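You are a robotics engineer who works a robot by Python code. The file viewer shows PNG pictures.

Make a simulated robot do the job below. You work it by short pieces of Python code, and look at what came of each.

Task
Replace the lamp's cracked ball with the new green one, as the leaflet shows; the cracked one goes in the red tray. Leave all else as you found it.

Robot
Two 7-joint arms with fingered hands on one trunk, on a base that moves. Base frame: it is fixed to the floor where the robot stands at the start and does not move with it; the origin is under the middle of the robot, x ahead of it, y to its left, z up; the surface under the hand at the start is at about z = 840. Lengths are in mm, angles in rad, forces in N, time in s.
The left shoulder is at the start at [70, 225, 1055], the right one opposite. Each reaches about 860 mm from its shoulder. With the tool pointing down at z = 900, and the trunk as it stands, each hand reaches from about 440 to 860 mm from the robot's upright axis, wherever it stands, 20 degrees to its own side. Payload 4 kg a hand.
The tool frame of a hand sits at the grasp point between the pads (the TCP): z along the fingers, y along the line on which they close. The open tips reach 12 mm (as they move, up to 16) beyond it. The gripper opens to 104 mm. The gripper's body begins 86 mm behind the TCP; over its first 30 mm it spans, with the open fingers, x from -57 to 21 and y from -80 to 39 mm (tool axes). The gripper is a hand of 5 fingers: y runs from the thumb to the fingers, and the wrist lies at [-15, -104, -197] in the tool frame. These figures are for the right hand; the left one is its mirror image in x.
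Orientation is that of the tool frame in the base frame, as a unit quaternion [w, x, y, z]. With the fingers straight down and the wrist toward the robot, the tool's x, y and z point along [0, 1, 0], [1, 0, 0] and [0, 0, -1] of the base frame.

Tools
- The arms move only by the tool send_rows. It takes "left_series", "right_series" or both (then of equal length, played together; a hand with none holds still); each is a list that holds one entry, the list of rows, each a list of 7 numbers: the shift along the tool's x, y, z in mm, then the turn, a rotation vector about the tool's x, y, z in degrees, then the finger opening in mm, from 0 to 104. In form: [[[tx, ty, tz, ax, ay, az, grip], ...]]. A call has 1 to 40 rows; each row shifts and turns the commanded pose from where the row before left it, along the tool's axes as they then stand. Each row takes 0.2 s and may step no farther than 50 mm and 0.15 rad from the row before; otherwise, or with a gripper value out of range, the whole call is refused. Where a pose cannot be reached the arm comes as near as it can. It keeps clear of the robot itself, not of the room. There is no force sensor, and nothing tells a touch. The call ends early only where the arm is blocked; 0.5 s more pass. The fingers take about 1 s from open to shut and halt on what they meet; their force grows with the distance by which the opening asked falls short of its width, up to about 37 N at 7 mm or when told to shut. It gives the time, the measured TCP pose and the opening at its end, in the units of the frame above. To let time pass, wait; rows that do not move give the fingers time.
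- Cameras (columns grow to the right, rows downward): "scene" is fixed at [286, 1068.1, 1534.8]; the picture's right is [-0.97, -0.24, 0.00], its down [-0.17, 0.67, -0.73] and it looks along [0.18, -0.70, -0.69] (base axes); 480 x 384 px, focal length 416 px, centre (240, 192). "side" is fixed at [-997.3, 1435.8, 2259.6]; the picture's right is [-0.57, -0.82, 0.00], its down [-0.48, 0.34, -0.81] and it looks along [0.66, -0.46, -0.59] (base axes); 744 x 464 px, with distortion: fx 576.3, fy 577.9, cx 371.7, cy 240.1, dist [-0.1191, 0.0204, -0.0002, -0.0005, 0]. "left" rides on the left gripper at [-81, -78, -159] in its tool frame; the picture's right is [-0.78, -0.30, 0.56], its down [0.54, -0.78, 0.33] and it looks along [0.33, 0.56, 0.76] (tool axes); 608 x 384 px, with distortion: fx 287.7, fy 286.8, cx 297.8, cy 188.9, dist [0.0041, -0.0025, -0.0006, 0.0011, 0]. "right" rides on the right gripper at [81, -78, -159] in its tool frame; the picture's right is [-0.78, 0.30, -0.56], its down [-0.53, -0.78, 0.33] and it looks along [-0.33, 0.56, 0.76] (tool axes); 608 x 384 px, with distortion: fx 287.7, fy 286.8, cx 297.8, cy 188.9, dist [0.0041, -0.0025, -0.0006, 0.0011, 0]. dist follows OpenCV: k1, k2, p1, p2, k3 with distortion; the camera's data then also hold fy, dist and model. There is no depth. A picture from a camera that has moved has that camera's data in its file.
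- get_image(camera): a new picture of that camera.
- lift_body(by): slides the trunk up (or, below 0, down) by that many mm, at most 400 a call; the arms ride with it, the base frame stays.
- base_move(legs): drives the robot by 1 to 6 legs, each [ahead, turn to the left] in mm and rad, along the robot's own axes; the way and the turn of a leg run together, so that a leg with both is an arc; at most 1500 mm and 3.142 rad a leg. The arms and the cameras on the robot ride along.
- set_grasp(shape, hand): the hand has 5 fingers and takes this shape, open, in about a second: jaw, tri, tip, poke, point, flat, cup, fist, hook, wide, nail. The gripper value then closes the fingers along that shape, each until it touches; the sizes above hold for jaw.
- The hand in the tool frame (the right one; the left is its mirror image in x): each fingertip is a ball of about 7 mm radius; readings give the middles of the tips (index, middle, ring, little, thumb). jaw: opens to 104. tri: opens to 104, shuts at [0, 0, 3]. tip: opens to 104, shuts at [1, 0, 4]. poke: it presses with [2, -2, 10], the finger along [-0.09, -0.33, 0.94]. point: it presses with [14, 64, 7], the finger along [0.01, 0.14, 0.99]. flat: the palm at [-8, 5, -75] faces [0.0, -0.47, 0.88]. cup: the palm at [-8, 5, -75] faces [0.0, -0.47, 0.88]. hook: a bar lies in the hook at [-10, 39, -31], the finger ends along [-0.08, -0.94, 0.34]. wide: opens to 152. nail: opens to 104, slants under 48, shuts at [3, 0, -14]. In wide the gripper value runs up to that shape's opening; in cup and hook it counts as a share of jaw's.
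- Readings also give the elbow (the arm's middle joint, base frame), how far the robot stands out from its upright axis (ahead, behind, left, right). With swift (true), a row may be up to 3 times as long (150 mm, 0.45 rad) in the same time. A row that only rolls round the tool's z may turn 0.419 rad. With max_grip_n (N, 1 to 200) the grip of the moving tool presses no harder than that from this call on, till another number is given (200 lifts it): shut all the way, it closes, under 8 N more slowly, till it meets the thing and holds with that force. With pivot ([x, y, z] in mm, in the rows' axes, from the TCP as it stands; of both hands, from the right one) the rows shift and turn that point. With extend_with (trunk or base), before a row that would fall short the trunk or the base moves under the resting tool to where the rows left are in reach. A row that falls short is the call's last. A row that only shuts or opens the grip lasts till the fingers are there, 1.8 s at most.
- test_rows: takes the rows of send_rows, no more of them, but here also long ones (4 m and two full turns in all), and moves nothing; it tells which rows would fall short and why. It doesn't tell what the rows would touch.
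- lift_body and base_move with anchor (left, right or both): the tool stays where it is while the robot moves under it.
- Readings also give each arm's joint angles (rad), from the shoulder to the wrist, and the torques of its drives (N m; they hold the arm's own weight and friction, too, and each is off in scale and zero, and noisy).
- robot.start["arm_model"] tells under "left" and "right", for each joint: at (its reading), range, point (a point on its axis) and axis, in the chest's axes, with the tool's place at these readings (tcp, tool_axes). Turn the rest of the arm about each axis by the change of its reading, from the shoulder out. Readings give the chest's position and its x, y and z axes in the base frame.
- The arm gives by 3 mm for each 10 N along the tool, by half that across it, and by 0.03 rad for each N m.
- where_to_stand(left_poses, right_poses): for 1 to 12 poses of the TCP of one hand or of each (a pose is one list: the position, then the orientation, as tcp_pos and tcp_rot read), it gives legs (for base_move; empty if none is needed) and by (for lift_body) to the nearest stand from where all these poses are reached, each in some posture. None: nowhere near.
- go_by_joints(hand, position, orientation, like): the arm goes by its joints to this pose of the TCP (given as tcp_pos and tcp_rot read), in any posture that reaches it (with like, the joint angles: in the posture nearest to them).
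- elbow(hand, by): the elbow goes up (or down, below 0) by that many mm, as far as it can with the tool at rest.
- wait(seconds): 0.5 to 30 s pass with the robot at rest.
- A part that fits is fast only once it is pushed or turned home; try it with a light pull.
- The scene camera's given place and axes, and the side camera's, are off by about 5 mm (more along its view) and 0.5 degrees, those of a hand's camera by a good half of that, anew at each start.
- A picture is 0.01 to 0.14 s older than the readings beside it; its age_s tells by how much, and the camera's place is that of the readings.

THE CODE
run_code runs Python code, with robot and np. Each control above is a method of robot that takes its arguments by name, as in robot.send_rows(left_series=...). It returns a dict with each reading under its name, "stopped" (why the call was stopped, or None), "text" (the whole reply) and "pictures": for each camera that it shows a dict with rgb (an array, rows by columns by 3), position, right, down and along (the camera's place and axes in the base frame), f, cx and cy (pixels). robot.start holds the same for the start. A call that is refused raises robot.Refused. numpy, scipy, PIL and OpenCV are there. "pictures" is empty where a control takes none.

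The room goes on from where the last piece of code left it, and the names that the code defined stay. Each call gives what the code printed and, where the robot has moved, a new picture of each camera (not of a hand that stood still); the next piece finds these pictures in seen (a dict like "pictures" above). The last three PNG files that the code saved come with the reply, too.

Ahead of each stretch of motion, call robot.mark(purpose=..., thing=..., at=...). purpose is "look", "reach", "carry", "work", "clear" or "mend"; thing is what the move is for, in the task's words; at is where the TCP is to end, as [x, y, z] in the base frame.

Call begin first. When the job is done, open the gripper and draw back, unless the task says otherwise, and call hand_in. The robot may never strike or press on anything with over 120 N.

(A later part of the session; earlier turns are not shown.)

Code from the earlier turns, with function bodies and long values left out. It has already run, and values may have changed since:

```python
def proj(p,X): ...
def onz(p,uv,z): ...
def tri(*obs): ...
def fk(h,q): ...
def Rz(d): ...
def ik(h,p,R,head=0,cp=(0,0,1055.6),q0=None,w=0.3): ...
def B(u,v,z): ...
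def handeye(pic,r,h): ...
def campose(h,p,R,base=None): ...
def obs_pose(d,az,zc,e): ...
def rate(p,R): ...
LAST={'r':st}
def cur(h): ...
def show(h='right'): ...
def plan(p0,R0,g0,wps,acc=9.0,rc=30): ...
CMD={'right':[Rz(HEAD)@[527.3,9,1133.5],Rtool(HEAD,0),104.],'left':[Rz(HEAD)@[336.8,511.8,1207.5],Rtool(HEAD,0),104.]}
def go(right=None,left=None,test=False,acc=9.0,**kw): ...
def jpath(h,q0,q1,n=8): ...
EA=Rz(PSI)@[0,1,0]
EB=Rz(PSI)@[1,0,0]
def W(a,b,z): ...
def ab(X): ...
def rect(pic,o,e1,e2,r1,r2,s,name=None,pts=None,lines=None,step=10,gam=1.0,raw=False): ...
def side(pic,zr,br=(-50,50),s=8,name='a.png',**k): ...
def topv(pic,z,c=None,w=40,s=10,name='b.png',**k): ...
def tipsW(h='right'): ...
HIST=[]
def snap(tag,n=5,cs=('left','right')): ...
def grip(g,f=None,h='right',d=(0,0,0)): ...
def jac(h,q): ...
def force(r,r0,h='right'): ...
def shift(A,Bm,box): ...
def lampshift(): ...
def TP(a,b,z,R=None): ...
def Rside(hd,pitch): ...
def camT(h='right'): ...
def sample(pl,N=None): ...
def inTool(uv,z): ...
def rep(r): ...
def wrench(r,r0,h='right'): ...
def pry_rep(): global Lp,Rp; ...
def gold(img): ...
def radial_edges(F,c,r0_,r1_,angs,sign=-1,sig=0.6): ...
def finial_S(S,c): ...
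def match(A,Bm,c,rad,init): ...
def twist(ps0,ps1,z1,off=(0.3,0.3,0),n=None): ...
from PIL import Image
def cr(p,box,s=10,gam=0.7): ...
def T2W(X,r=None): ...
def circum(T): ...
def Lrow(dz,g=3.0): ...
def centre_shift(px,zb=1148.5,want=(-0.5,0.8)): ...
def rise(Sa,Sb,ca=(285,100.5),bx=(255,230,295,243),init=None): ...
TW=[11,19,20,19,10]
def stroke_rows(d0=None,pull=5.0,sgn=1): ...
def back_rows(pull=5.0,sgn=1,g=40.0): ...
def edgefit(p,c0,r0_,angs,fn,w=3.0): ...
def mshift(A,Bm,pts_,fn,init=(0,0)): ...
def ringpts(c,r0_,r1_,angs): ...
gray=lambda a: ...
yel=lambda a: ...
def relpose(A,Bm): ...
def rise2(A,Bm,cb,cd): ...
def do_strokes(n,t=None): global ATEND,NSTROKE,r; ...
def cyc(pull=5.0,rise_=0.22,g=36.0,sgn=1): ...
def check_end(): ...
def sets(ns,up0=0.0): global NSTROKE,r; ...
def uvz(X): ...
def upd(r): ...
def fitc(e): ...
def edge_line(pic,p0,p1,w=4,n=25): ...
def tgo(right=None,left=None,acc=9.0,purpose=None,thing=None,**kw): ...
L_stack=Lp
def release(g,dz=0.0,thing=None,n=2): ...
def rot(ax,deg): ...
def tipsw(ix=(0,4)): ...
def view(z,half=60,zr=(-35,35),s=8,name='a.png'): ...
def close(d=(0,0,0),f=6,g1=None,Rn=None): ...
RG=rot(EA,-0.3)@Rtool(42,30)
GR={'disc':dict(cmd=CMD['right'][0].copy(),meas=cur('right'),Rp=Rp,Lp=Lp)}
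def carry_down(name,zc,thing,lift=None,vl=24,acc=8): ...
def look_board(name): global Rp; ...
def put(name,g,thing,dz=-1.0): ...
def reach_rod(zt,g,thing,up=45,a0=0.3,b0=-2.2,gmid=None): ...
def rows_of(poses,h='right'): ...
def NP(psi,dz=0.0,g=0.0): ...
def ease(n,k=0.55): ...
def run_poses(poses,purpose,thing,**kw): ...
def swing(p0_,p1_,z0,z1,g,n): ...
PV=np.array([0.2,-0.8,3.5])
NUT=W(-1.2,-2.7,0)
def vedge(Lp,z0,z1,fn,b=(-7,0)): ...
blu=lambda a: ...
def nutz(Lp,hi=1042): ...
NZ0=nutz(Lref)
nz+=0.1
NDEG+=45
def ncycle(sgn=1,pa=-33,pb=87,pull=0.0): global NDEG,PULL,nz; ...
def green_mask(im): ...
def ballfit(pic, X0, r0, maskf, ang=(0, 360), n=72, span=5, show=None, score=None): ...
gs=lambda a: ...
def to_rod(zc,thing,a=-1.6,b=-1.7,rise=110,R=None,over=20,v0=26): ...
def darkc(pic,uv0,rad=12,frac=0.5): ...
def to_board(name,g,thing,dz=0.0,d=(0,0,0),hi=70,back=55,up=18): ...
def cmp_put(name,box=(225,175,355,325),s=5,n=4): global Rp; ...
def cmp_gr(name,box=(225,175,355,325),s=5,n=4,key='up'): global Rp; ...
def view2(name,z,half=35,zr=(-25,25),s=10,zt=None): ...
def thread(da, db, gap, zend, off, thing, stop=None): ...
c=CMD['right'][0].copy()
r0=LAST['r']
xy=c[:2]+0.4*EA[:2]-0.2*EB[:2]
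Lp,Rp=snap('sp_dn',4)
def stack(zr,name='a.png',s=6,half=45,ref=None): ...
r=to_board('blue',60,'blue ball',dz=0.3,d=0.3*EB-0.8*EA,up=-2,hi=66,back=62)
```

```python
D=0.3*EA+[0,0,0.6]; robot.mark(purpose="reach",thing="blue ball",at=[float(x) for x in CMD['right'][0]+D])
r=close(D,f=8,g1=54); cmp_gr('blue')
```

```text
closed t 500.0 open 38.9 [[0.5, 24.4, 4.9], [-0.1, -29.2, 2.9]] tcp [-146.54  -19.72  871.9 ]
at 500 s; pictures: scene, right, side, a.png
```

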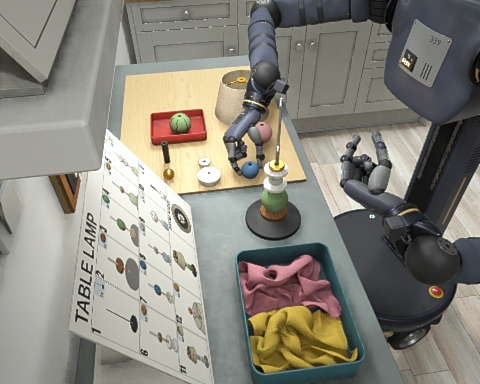

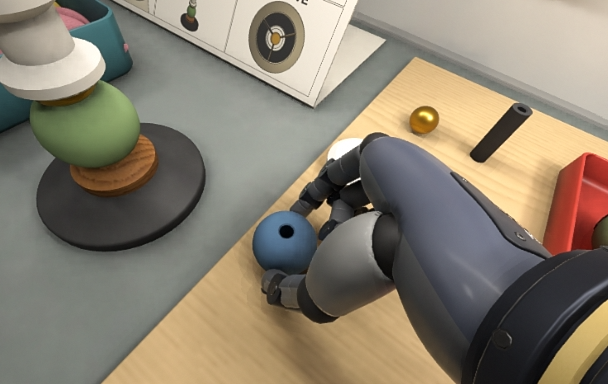

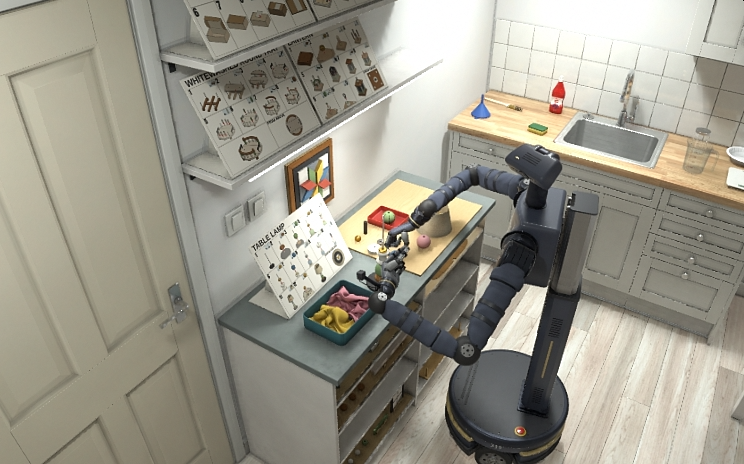

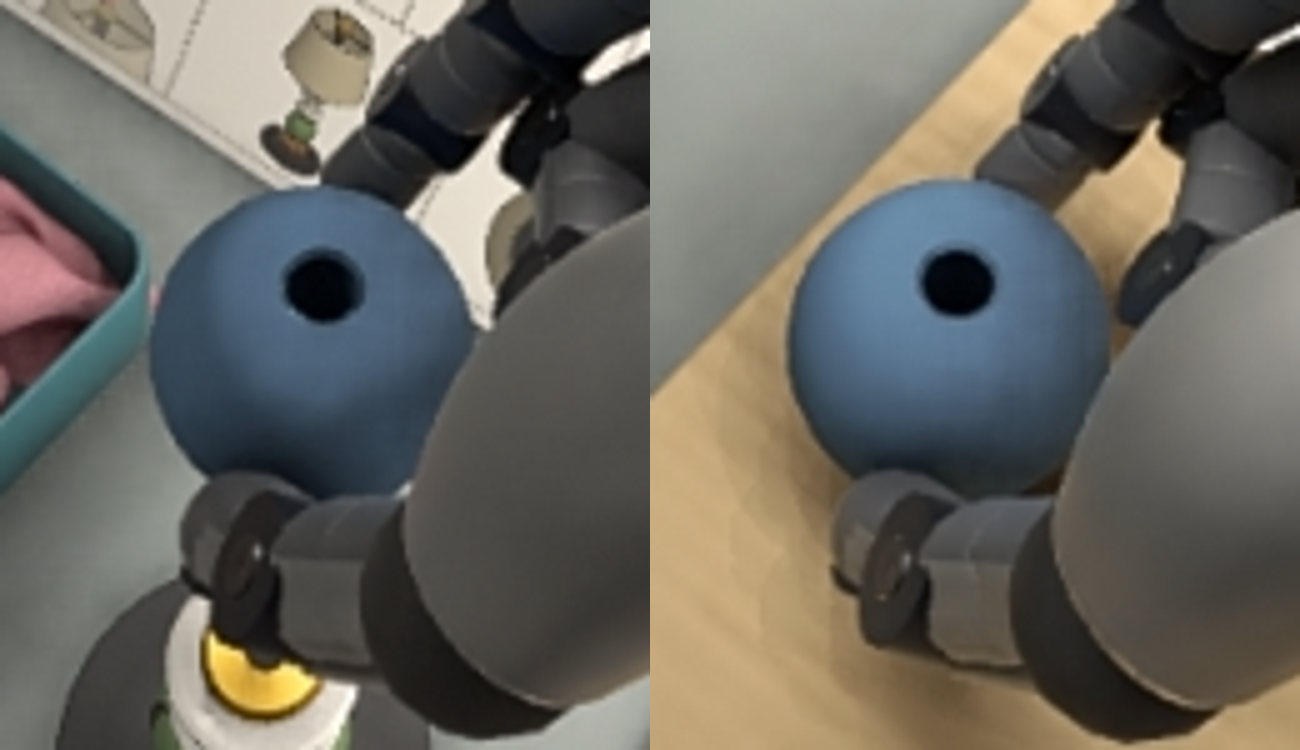

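```python
r=to_rod(1185,'blue ball',a=-1.7,b=-1.5,rise=215,v0=28,over=16)
Lp,Rp=snap('bl_up',5); view2('blue',1172,half=40,zr=(-38,38),s=8,zt=1182)
def bs(a): return (a[...,2]-a[...,0])/(a.sum(-1)/3+25)*100
for nm,(L_,R_),zc in (('ref',(GR['blue']['up']['Lp'],GR['blue']['up']['Rp']),1184.5),('now',(Lp,Rp),cur('right')[0][2]-6)):
    fr=ballfit(R_,W(0,0,zc),21.7,0.1,score=bs,span=5); fl=ballfit(L_,W(0,-1,zc),21.7,0.1,score=bs,span=5)
    X=tri((R_,fr['px']),(L_,fl['px']))[0]; h,dh=darkc(R_,proj(R_,W(0,0,zc+20)))
    print(nm,'centre',ab(X),fr['inl'].sum(),fl['inl'].sum(),'top hole',ab(onz(R_,h,X[2]+19.5)))
```

```text
right N 19 t 504.1 cmd [ 371.62  430.93 1185.  ] meas-cmd [ 0.48 -1.93 -2.  ] rot mrad [ 3.29  2.86 -4.73] open 36.8
ref meas [  -1.73   -0.62 1190.6 ] now [  -3.46   -2.44 1183.  ] [[-0.4, 25.2, 4.2], [0.2, -27.1, 3.6]]
ref centre [   0.77   -2.38 1185.35] 45 48 top hole [   0.39   -2.65 1204.85]
now centre [  -0.72   -2.15 1178.19] 54 46 top hole [  -0.9    -3.09 1197.69]
at 504 s; pictures: scene, right, side, a.png
```

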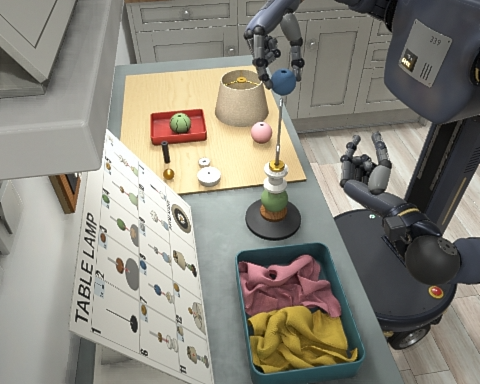

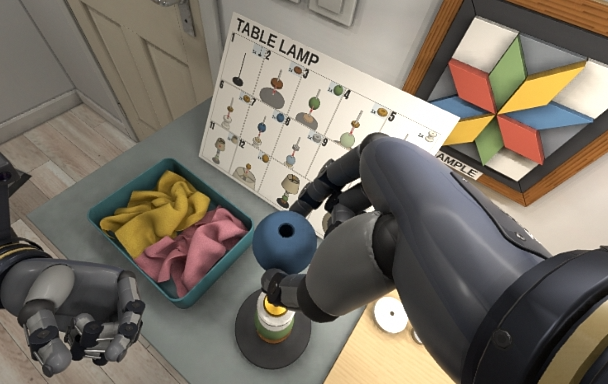

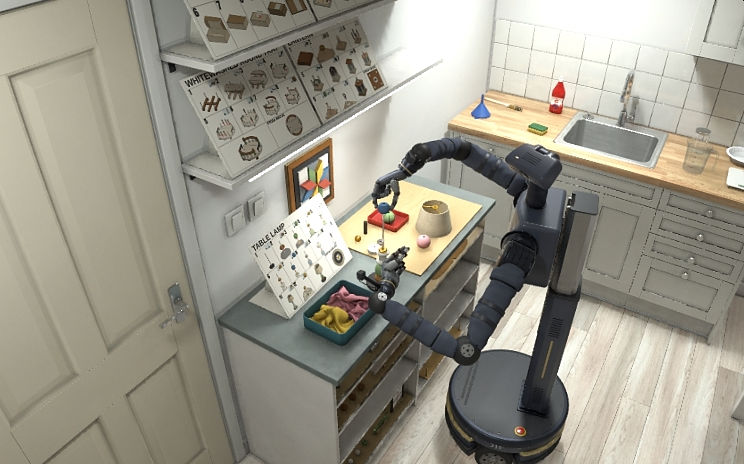

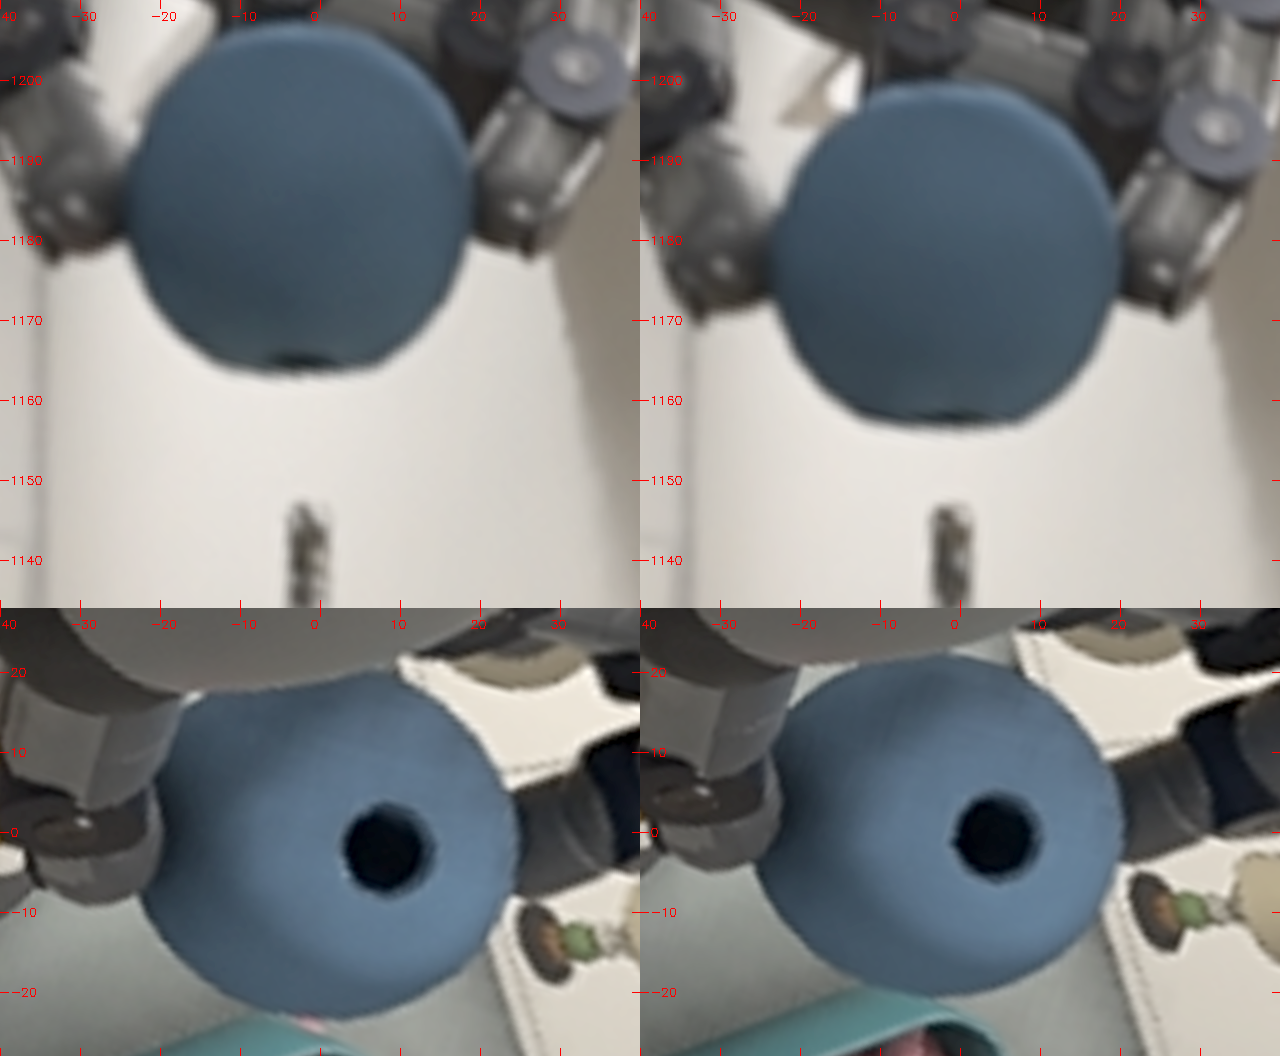

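```python
r=thread(1.0,0.6,11,1024.2,25,'blue ball')
Lp,Rp=snap('bl_dn',4); stack((930,1085))
```

```text
right N 16 t 507.7 cmd [ 371.4   432.08 1024.2 ] meas-cmd [ 1.1  -0.98 -0.9 ] rot mrad [ 4.59  2.29 -6.96] open 36.8
force [-1.15 -4.39 -0.75] [[-0.4, 25.2, 4.2], [0.2, -27.1, 3.6]]
at 508 s; pictures: scene, right, side, a.png
```

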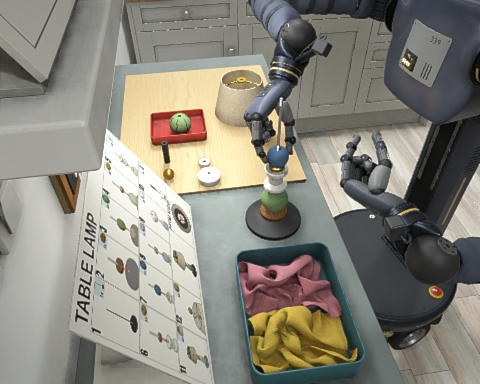

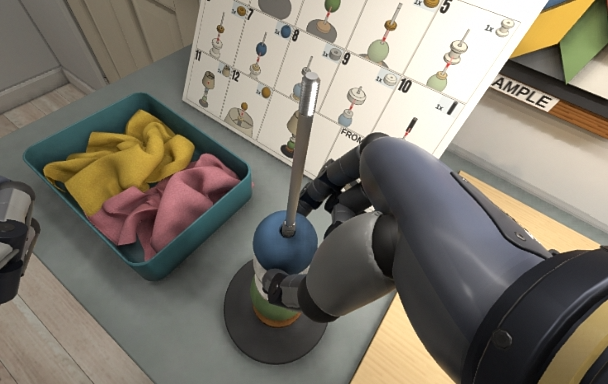

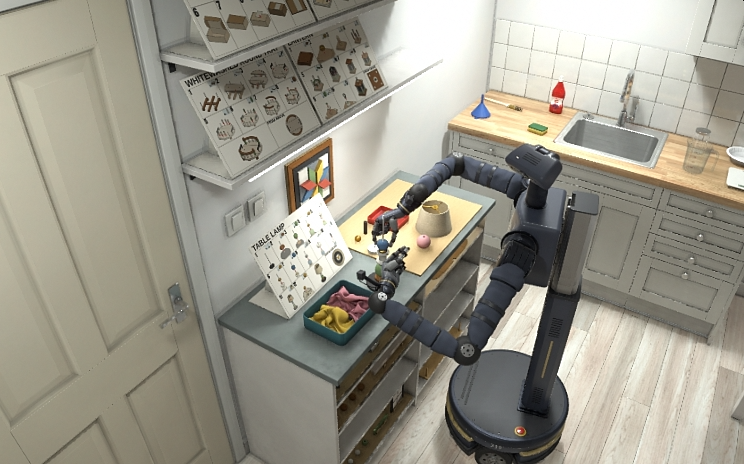

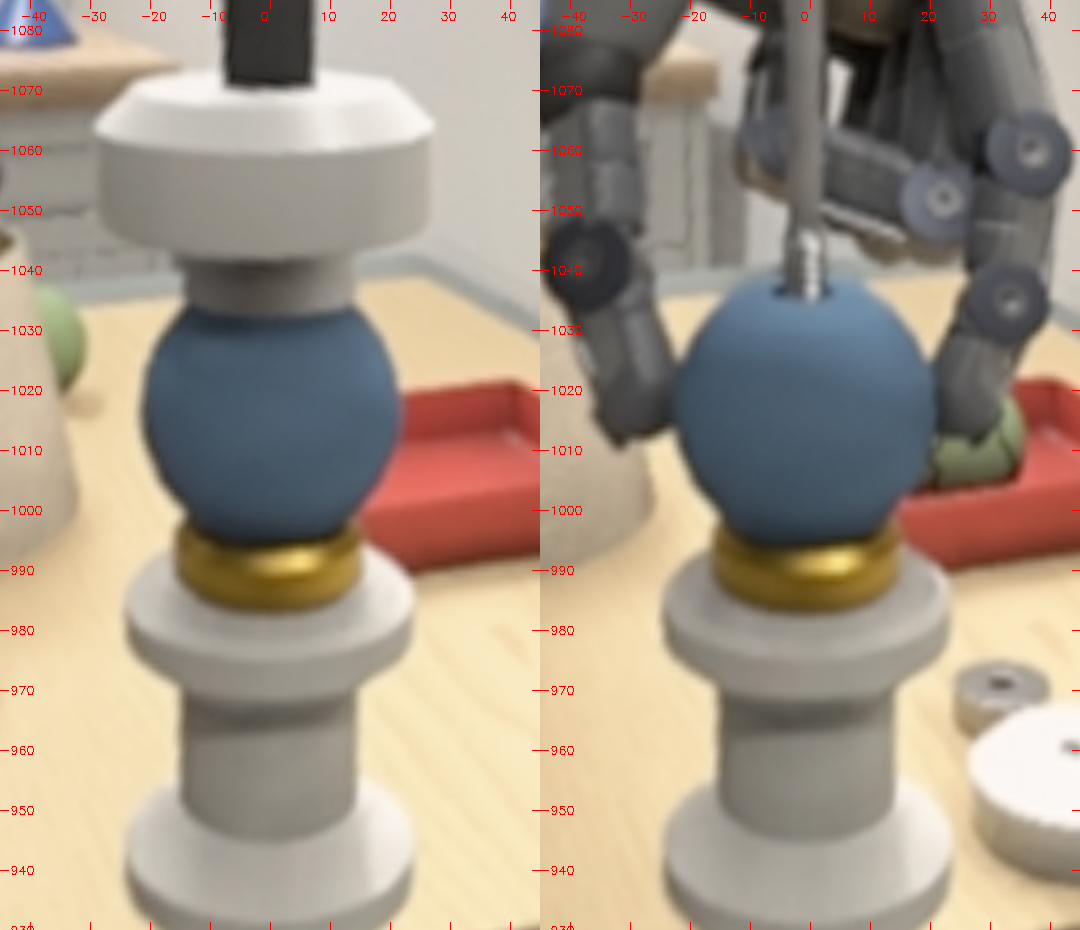

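```python
print(NUT,ab(NUT) if len(NUT)==3 else '',PV,nz,NDEG,NZ0,TW)
print([ (i,h['tag']) for i,h in enumerate(HIST)][-60:])
```

```text
[ 370.4   430.5  1047.36] [  -1.2    -2.7  1047.36] [ 0.2 -0.8  3.5] 3.6899999999999995 1440.0 48.78453153442638 [11, 19, 20, 19, 10]
[(32, 'full pull'), (33, 'state'), (34, 'around 5'), (35, 'calm'), (36, 'around 6'), (37, 'side of shade'), (38, 'pry'), (39, 'pry'), (40, 'after pry'), (41, 'around 7'), (42, 'twisted'), (43, 'seated deep'), (44, 'deep open'), (45, 'deep closed'), (46, 'deep pull'), (47, 'deep pull twist'), (48, 'around 8'), (49, 'around 9'), (50, 'around 10'), (51, 'finial off'), (52, 'finial above board'), (53, 'above hub'), (54, 'shade lifted'), (55, 'shade down'), (56, 'at sleeve'), (57, 'sleeve up'), (58, 'at disc'), (59, 'disc held'), (60, 'disc up'), (61, 'at collar'), (62, 'collar held'), (63, 'collar pull'), (64, 'nut start'), (65, 'nut 75'), (66, 'nut'), (67, 'nut'), (68, 'collar up'), (69, 'at blue'), (70, 'blue held'), (71, 'blue up'), (72, 'at spool'), (73, 'spool held'), (74, 'spool up'), (75, 'at ring4'), (76, 'ring4 held'), (77, 'ring4 up'), (78, 'ctx'), (79, 'crk0'), (80, 'crk1'), (81, 'crk_up'), (82, 'new_up'), (83, 'new_in'), (84, 'new_dn'), (85, 'r4_up'), (86, 'r4_dn'), (87, 'sp_up'), (88, 'sp_in'), (89, 'sp_dn'), (90, 'bl_up'), (91, 'bl_dn')]
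at 508 s; pictures: none, as the robot has not moved
```

```python
release(60,dz=0.1,thing='blue ball')
r=to_board('collar',46,'threaded collar',dz=0.6,d=0.6*EB,up=-4,hi=70,back=62)
cmp_put('collar')
```

```text
right N 16 t 513.0 cmd [574.68 294.65 859.6 ] meas-cmd [-1.58 -1.75  2.9 ] rot mrad [ 4.28  0.31 -5.42] open 45.8
meas now - at release (a,b,z) [-1.37 -0.57  2.1 ]
at 513 s; pictures: scene, right, side, a.png
```

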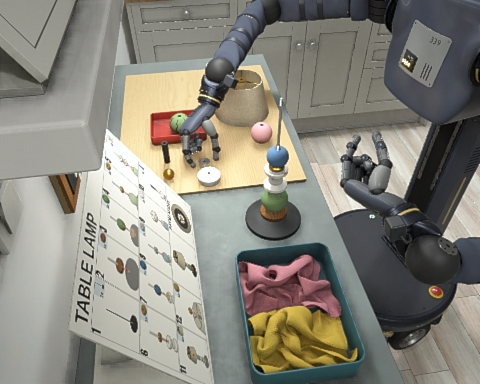

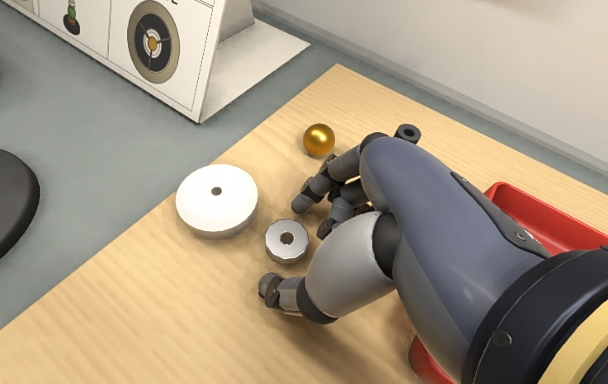

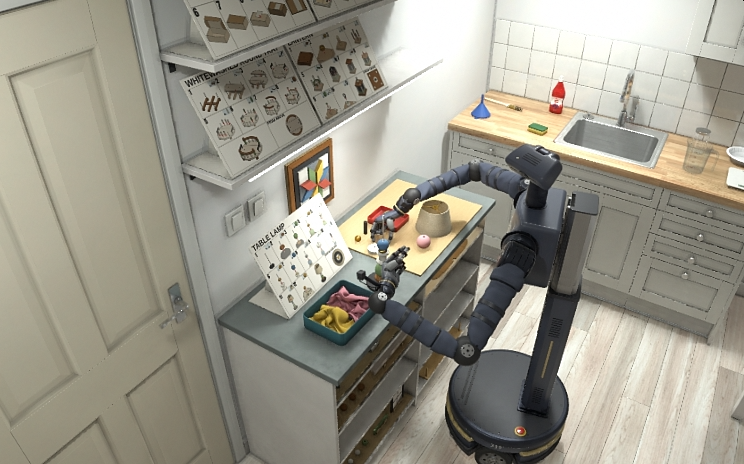

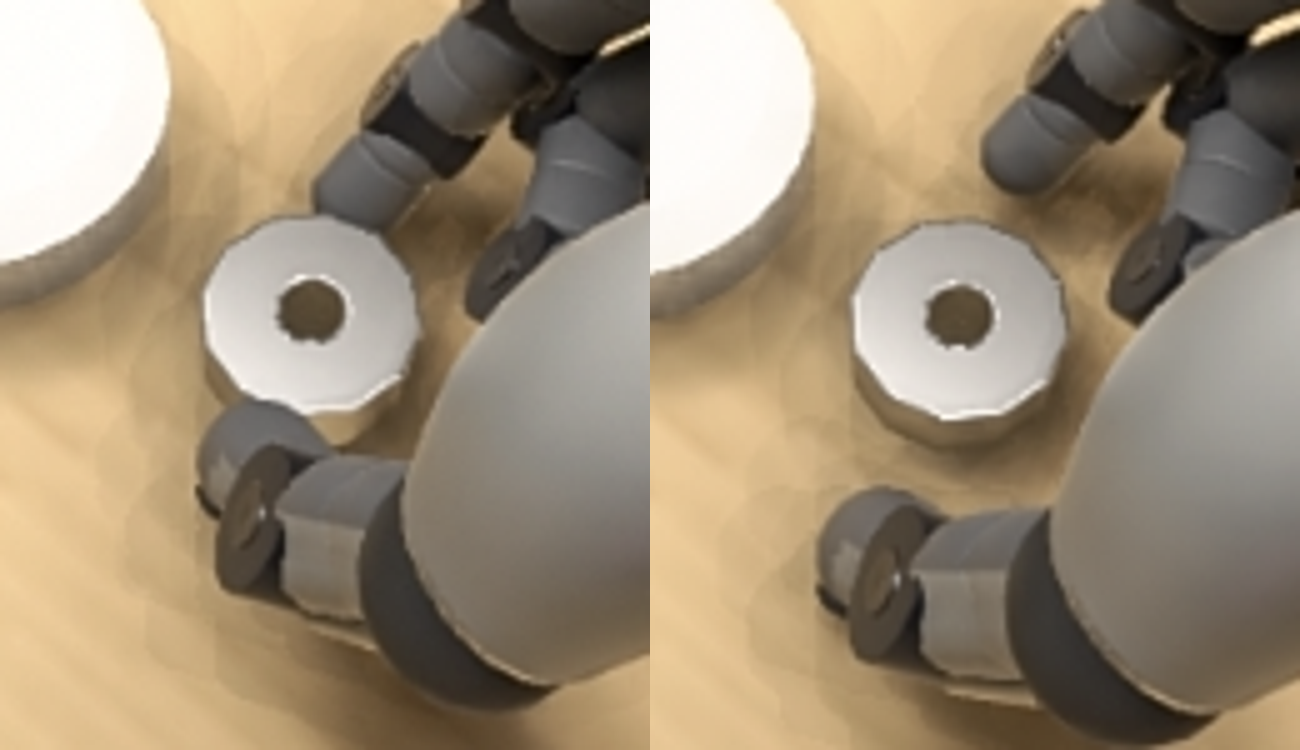

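```python
D=np.array([0,0,-1.3])-0.2*EA; robot.mark(purpose="reach",thing="threaded collar",at=[float(x) for x in CMD['right'][0]+D])
r=close(D,f=8,g1=40); cmp_gr('collar')
```

```text
closed t 514.0 open 29.8 [[0.5, 18.5, 2.7], [2.3, -19.8, 1.8]] tcp [-239.01   57.42  860.5 ]
at 514 s; pictures: scene, right, side, a.png
```

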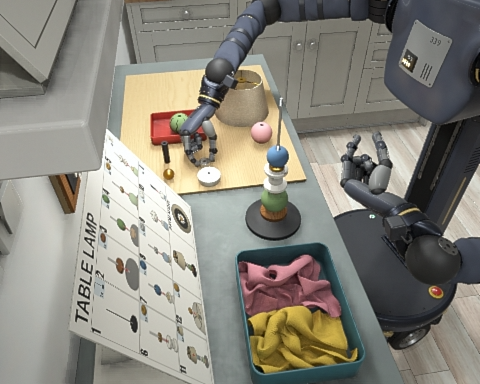

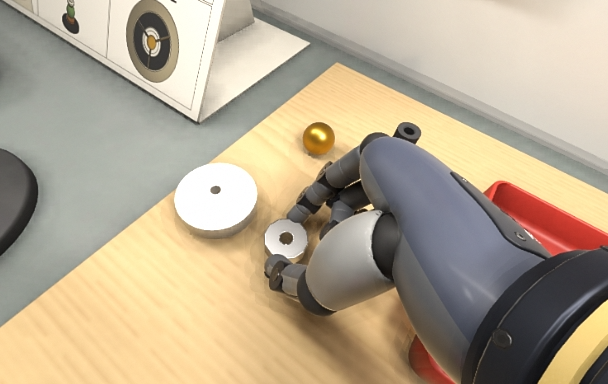

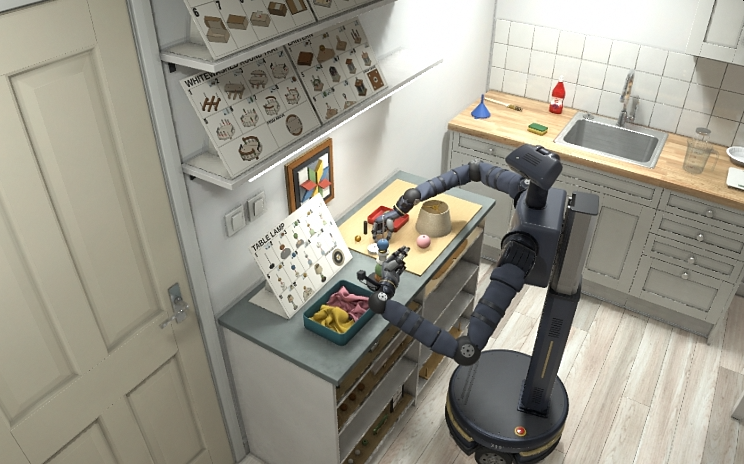

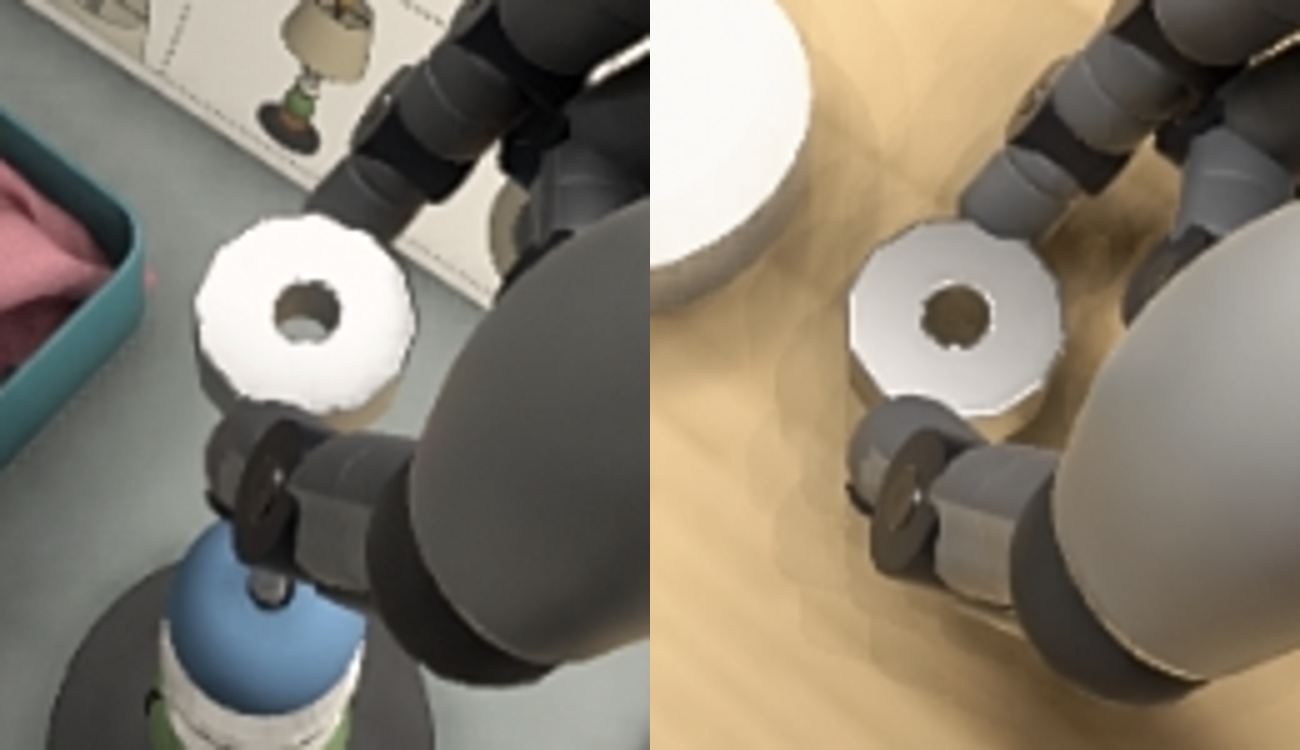

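```python
c=CMD['right'][0].copy()
r=tgo(right=[dict(p=c+[0,0,16],v=8)],acc=4,purpose="carry",thing="threaded collar"); print(r['right_fingertips'][::4]); cmp_gr('collar')
```

```text
right N 4 t 515.3 cmd [574.82 294.5  874.3 ] meas-cmd [-0.42 -1.7  -0.5 ] rot mrad [ 2.82  3.07 -6.49] open 25.3
[[0.6, 20.5, 4.1], [1.1, -19.3, 3.4]]
at 515 s; pictures: scene, right, side, a.png
```

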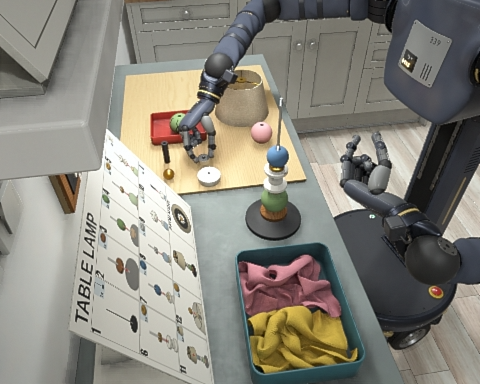

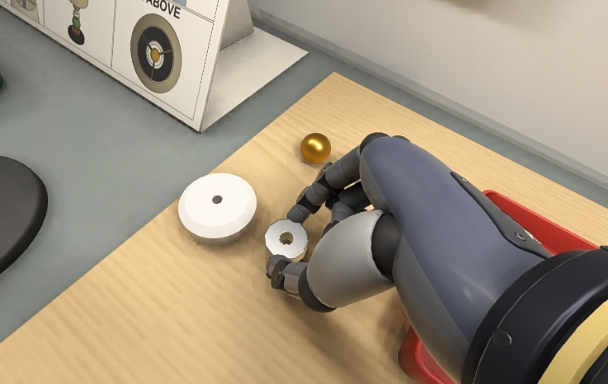

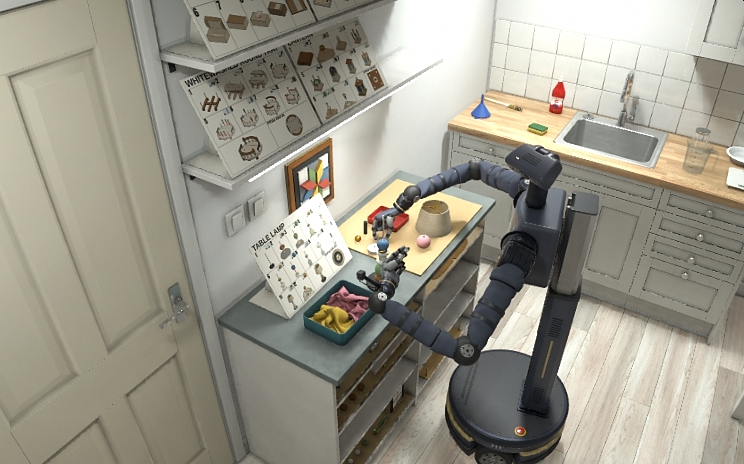

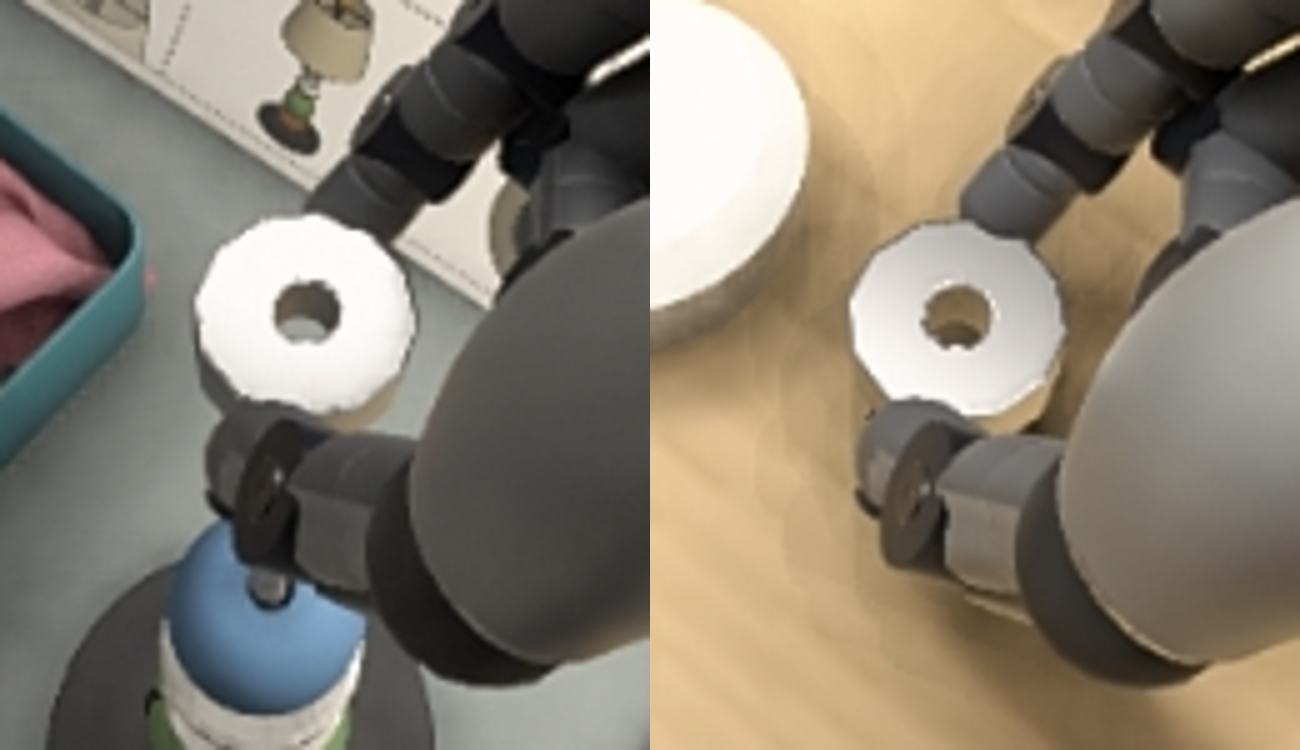

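```python
r=to_rod(1172,'threaded collar',a=-1.3,b=-2.6,rise=60,v0=26,over=16)
Lp,Rp=snap('co_up',5); view2('collar',1160,zt=1171)
```

```text
right N 19 t 519.4 cmd [ 370.54  430.49 1172.  ] meas-cmd [0.36 1.41 0.1 ] rot mrad [ 2.82  3.07 -6.49] open 25.7
ref meas [  -2.63   -0.22 1174.8 ] now [  -0.5    -1.39 1172.1 ] [[0.6, 20.5, 4.1], [1.1, -19.3, 3.4]]
at 519 s; pictures: scene, right, side, a.png
```

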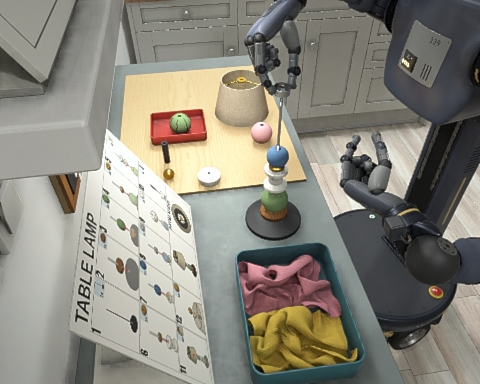

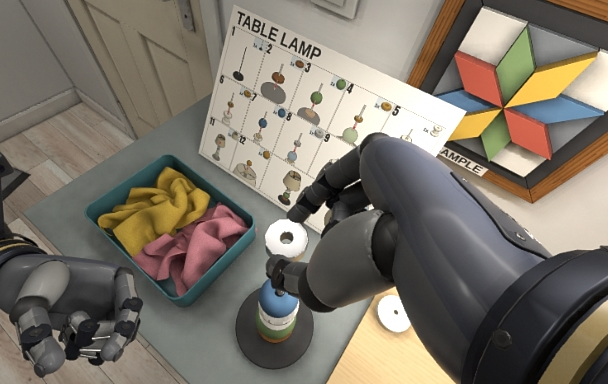

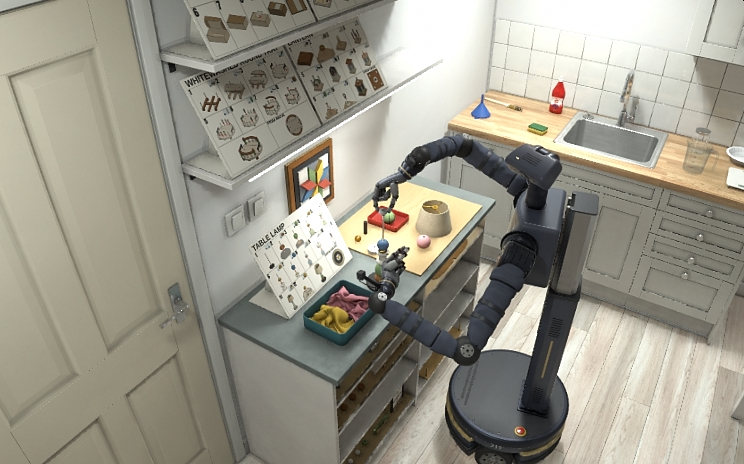

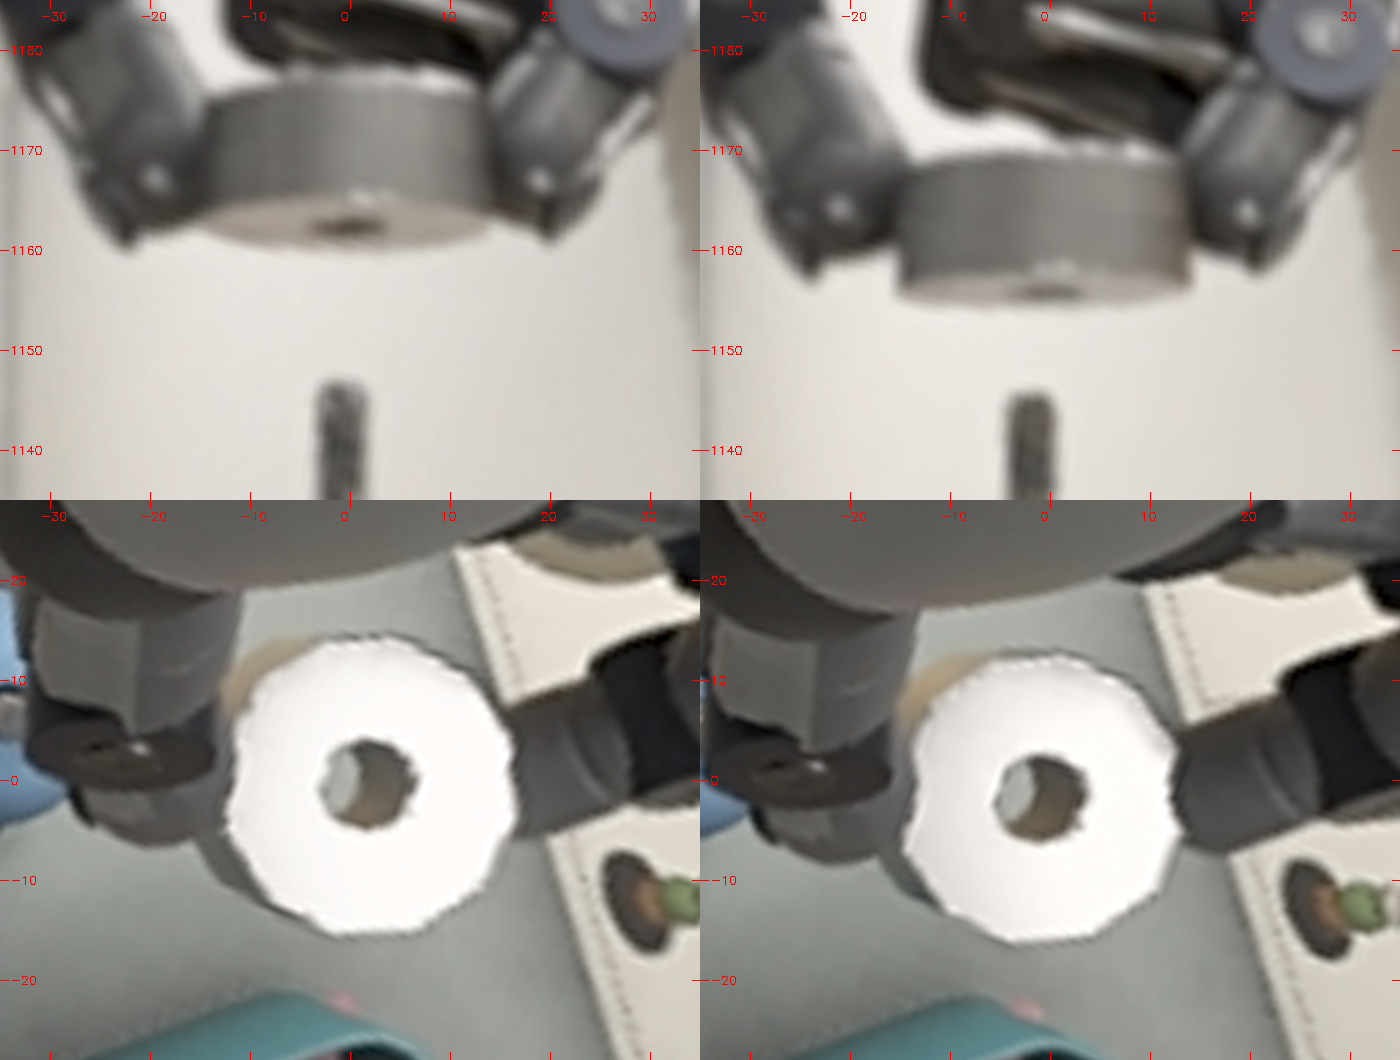

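```python
for nm,R_,zt_ in (('ref',GR['collar']['up']['Rp'],1175.0),('now',Rp,1169.3)):
    fr=ballfit(R_,W(0,-1,1020),21.7,0.1,score=bs,span=5,n=120); h,dh=darkc(R_,proj(R_,W(1,-1,zt_)),rad=11,frac=0.8)
    print(nm,'blue',ab(onz(R_,fr['px'],1020)),fr['inl'].sum(),'hole',ab(onz(R_,h,zt_)),dh)
```

```text
ref blue [  -0.91   -0.93 1020.  ] 80 hole [   0.06   -0.03 1175.  ] 13.94840765064454
now blue [   1.02   -2.18 1020.  ] 79 hole [   2.    -0.2 1169.3] 13.868305836881182
at 519 s; pictures: none, as the robot has not moved
```

```python
r=thread(-0.6,-1.4,10,1056.0,16,'threaded collar')
Lp,Rp=snap('co_dn',5); view(1045,half=40,zr=(-25,25),s=12); print('rise',nutz(Lp)-NZ0, ab(CMD['right'][0]))
```

```text
right N 13 t 522.2 cmd [ 369.9   429.11 1056.  ] meas-cmd [1.7  1.59 1.8 ] rot mrad [ 3.29  2.86 -4.73] open 25.1
force [ 1.18 -0.4  -1.28] [[0.6, 20.5, 4.1], [1.1, -19.3, 3.4]]
tips abz [array([   0.63,   18.86, 1054.67]), array([   0.9 ,  -20.95, 1055.31])]
rise 4.03161664240281 [  -1.9   -4.  1056. ]
at 522 s; pictures: scene, right, side, a.png
```

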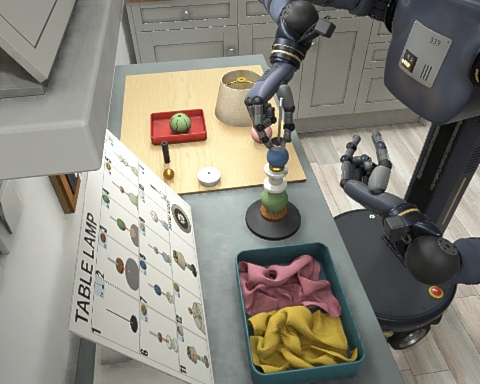

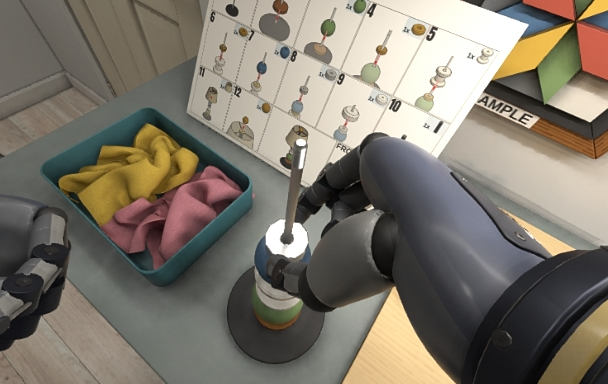

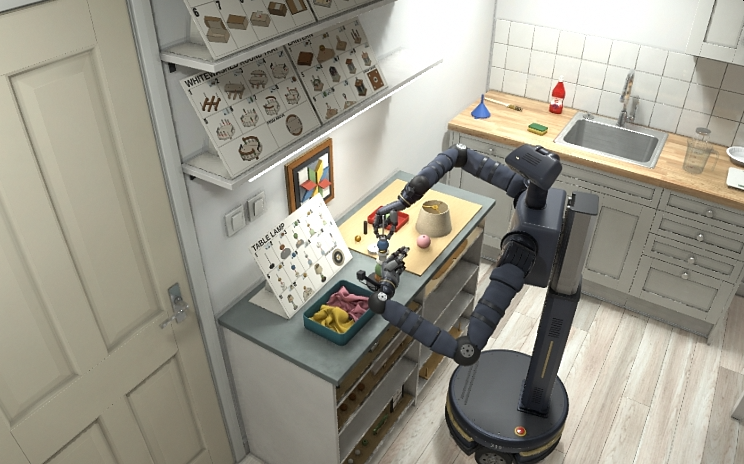

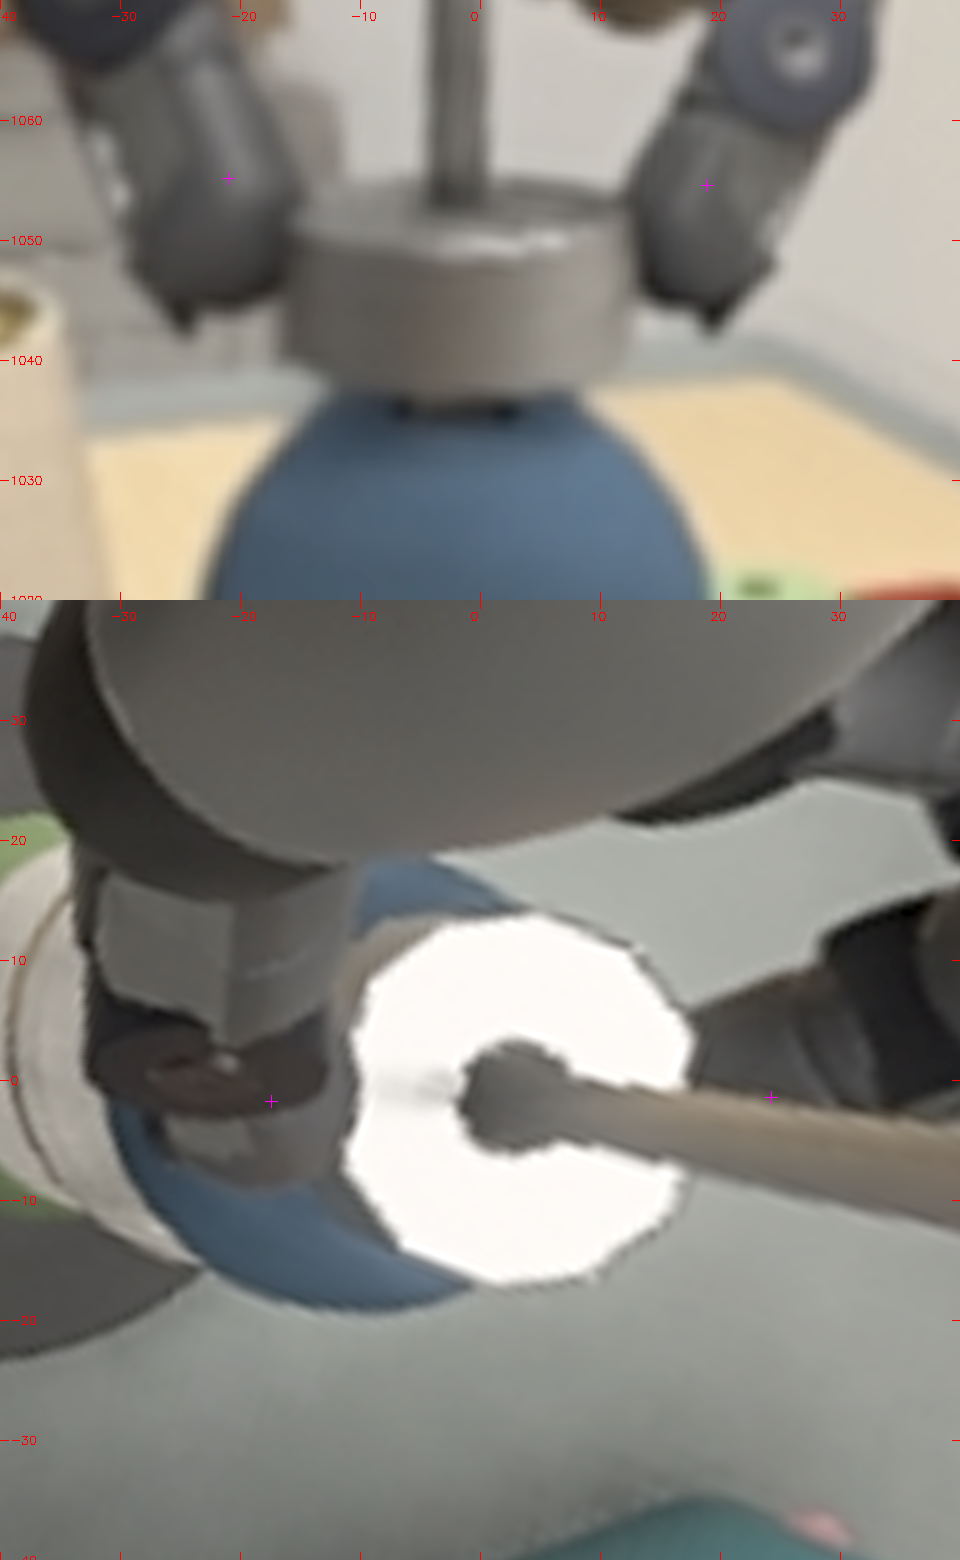

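```python
c=CMD['right'][0].copy(); PV1=PV+np.array([0,2.1,0]); z0=c[2]-NP(42)[0][2]
def NP1(psi,dz,g,e=0):
    R=Rz(psi-42)@RG; return (NUT+[0,0,dz]-R@PV1+e,R,g)
e0=c-NP1(42,z0,0)[0]; print(z0,e0)
P_=[NP1(42-75*s,z0-2.6*min(1,s*2.0),0,e0*(1-0.7*s)) for s in ease(7)]
r0=LAST['r']; r=run_poses(P_,"work","threaded collar",swift=True)
Lp,Rp=snap('co_1',5); view(1045,half=40,zr=(-25,25),s=12); print('rise',nutz(Lp)-NZ0)
```

```text
5.7000000000000455 [-0.81  0.92  0.01]
t 524.0 meas-cmd [ 0.3  -0.08  2.41] open 24.3 [[0.0, 18.5, 4.1], [1.1, -19.3, 3.4]]
tips abz [array([ -17.68,    2.04, 1052.36]), array([  19.01,   -7.1 , 1053.33])]
rise 3.61738585294529
at 524 s; pictures: scene, right, side, a.png
```

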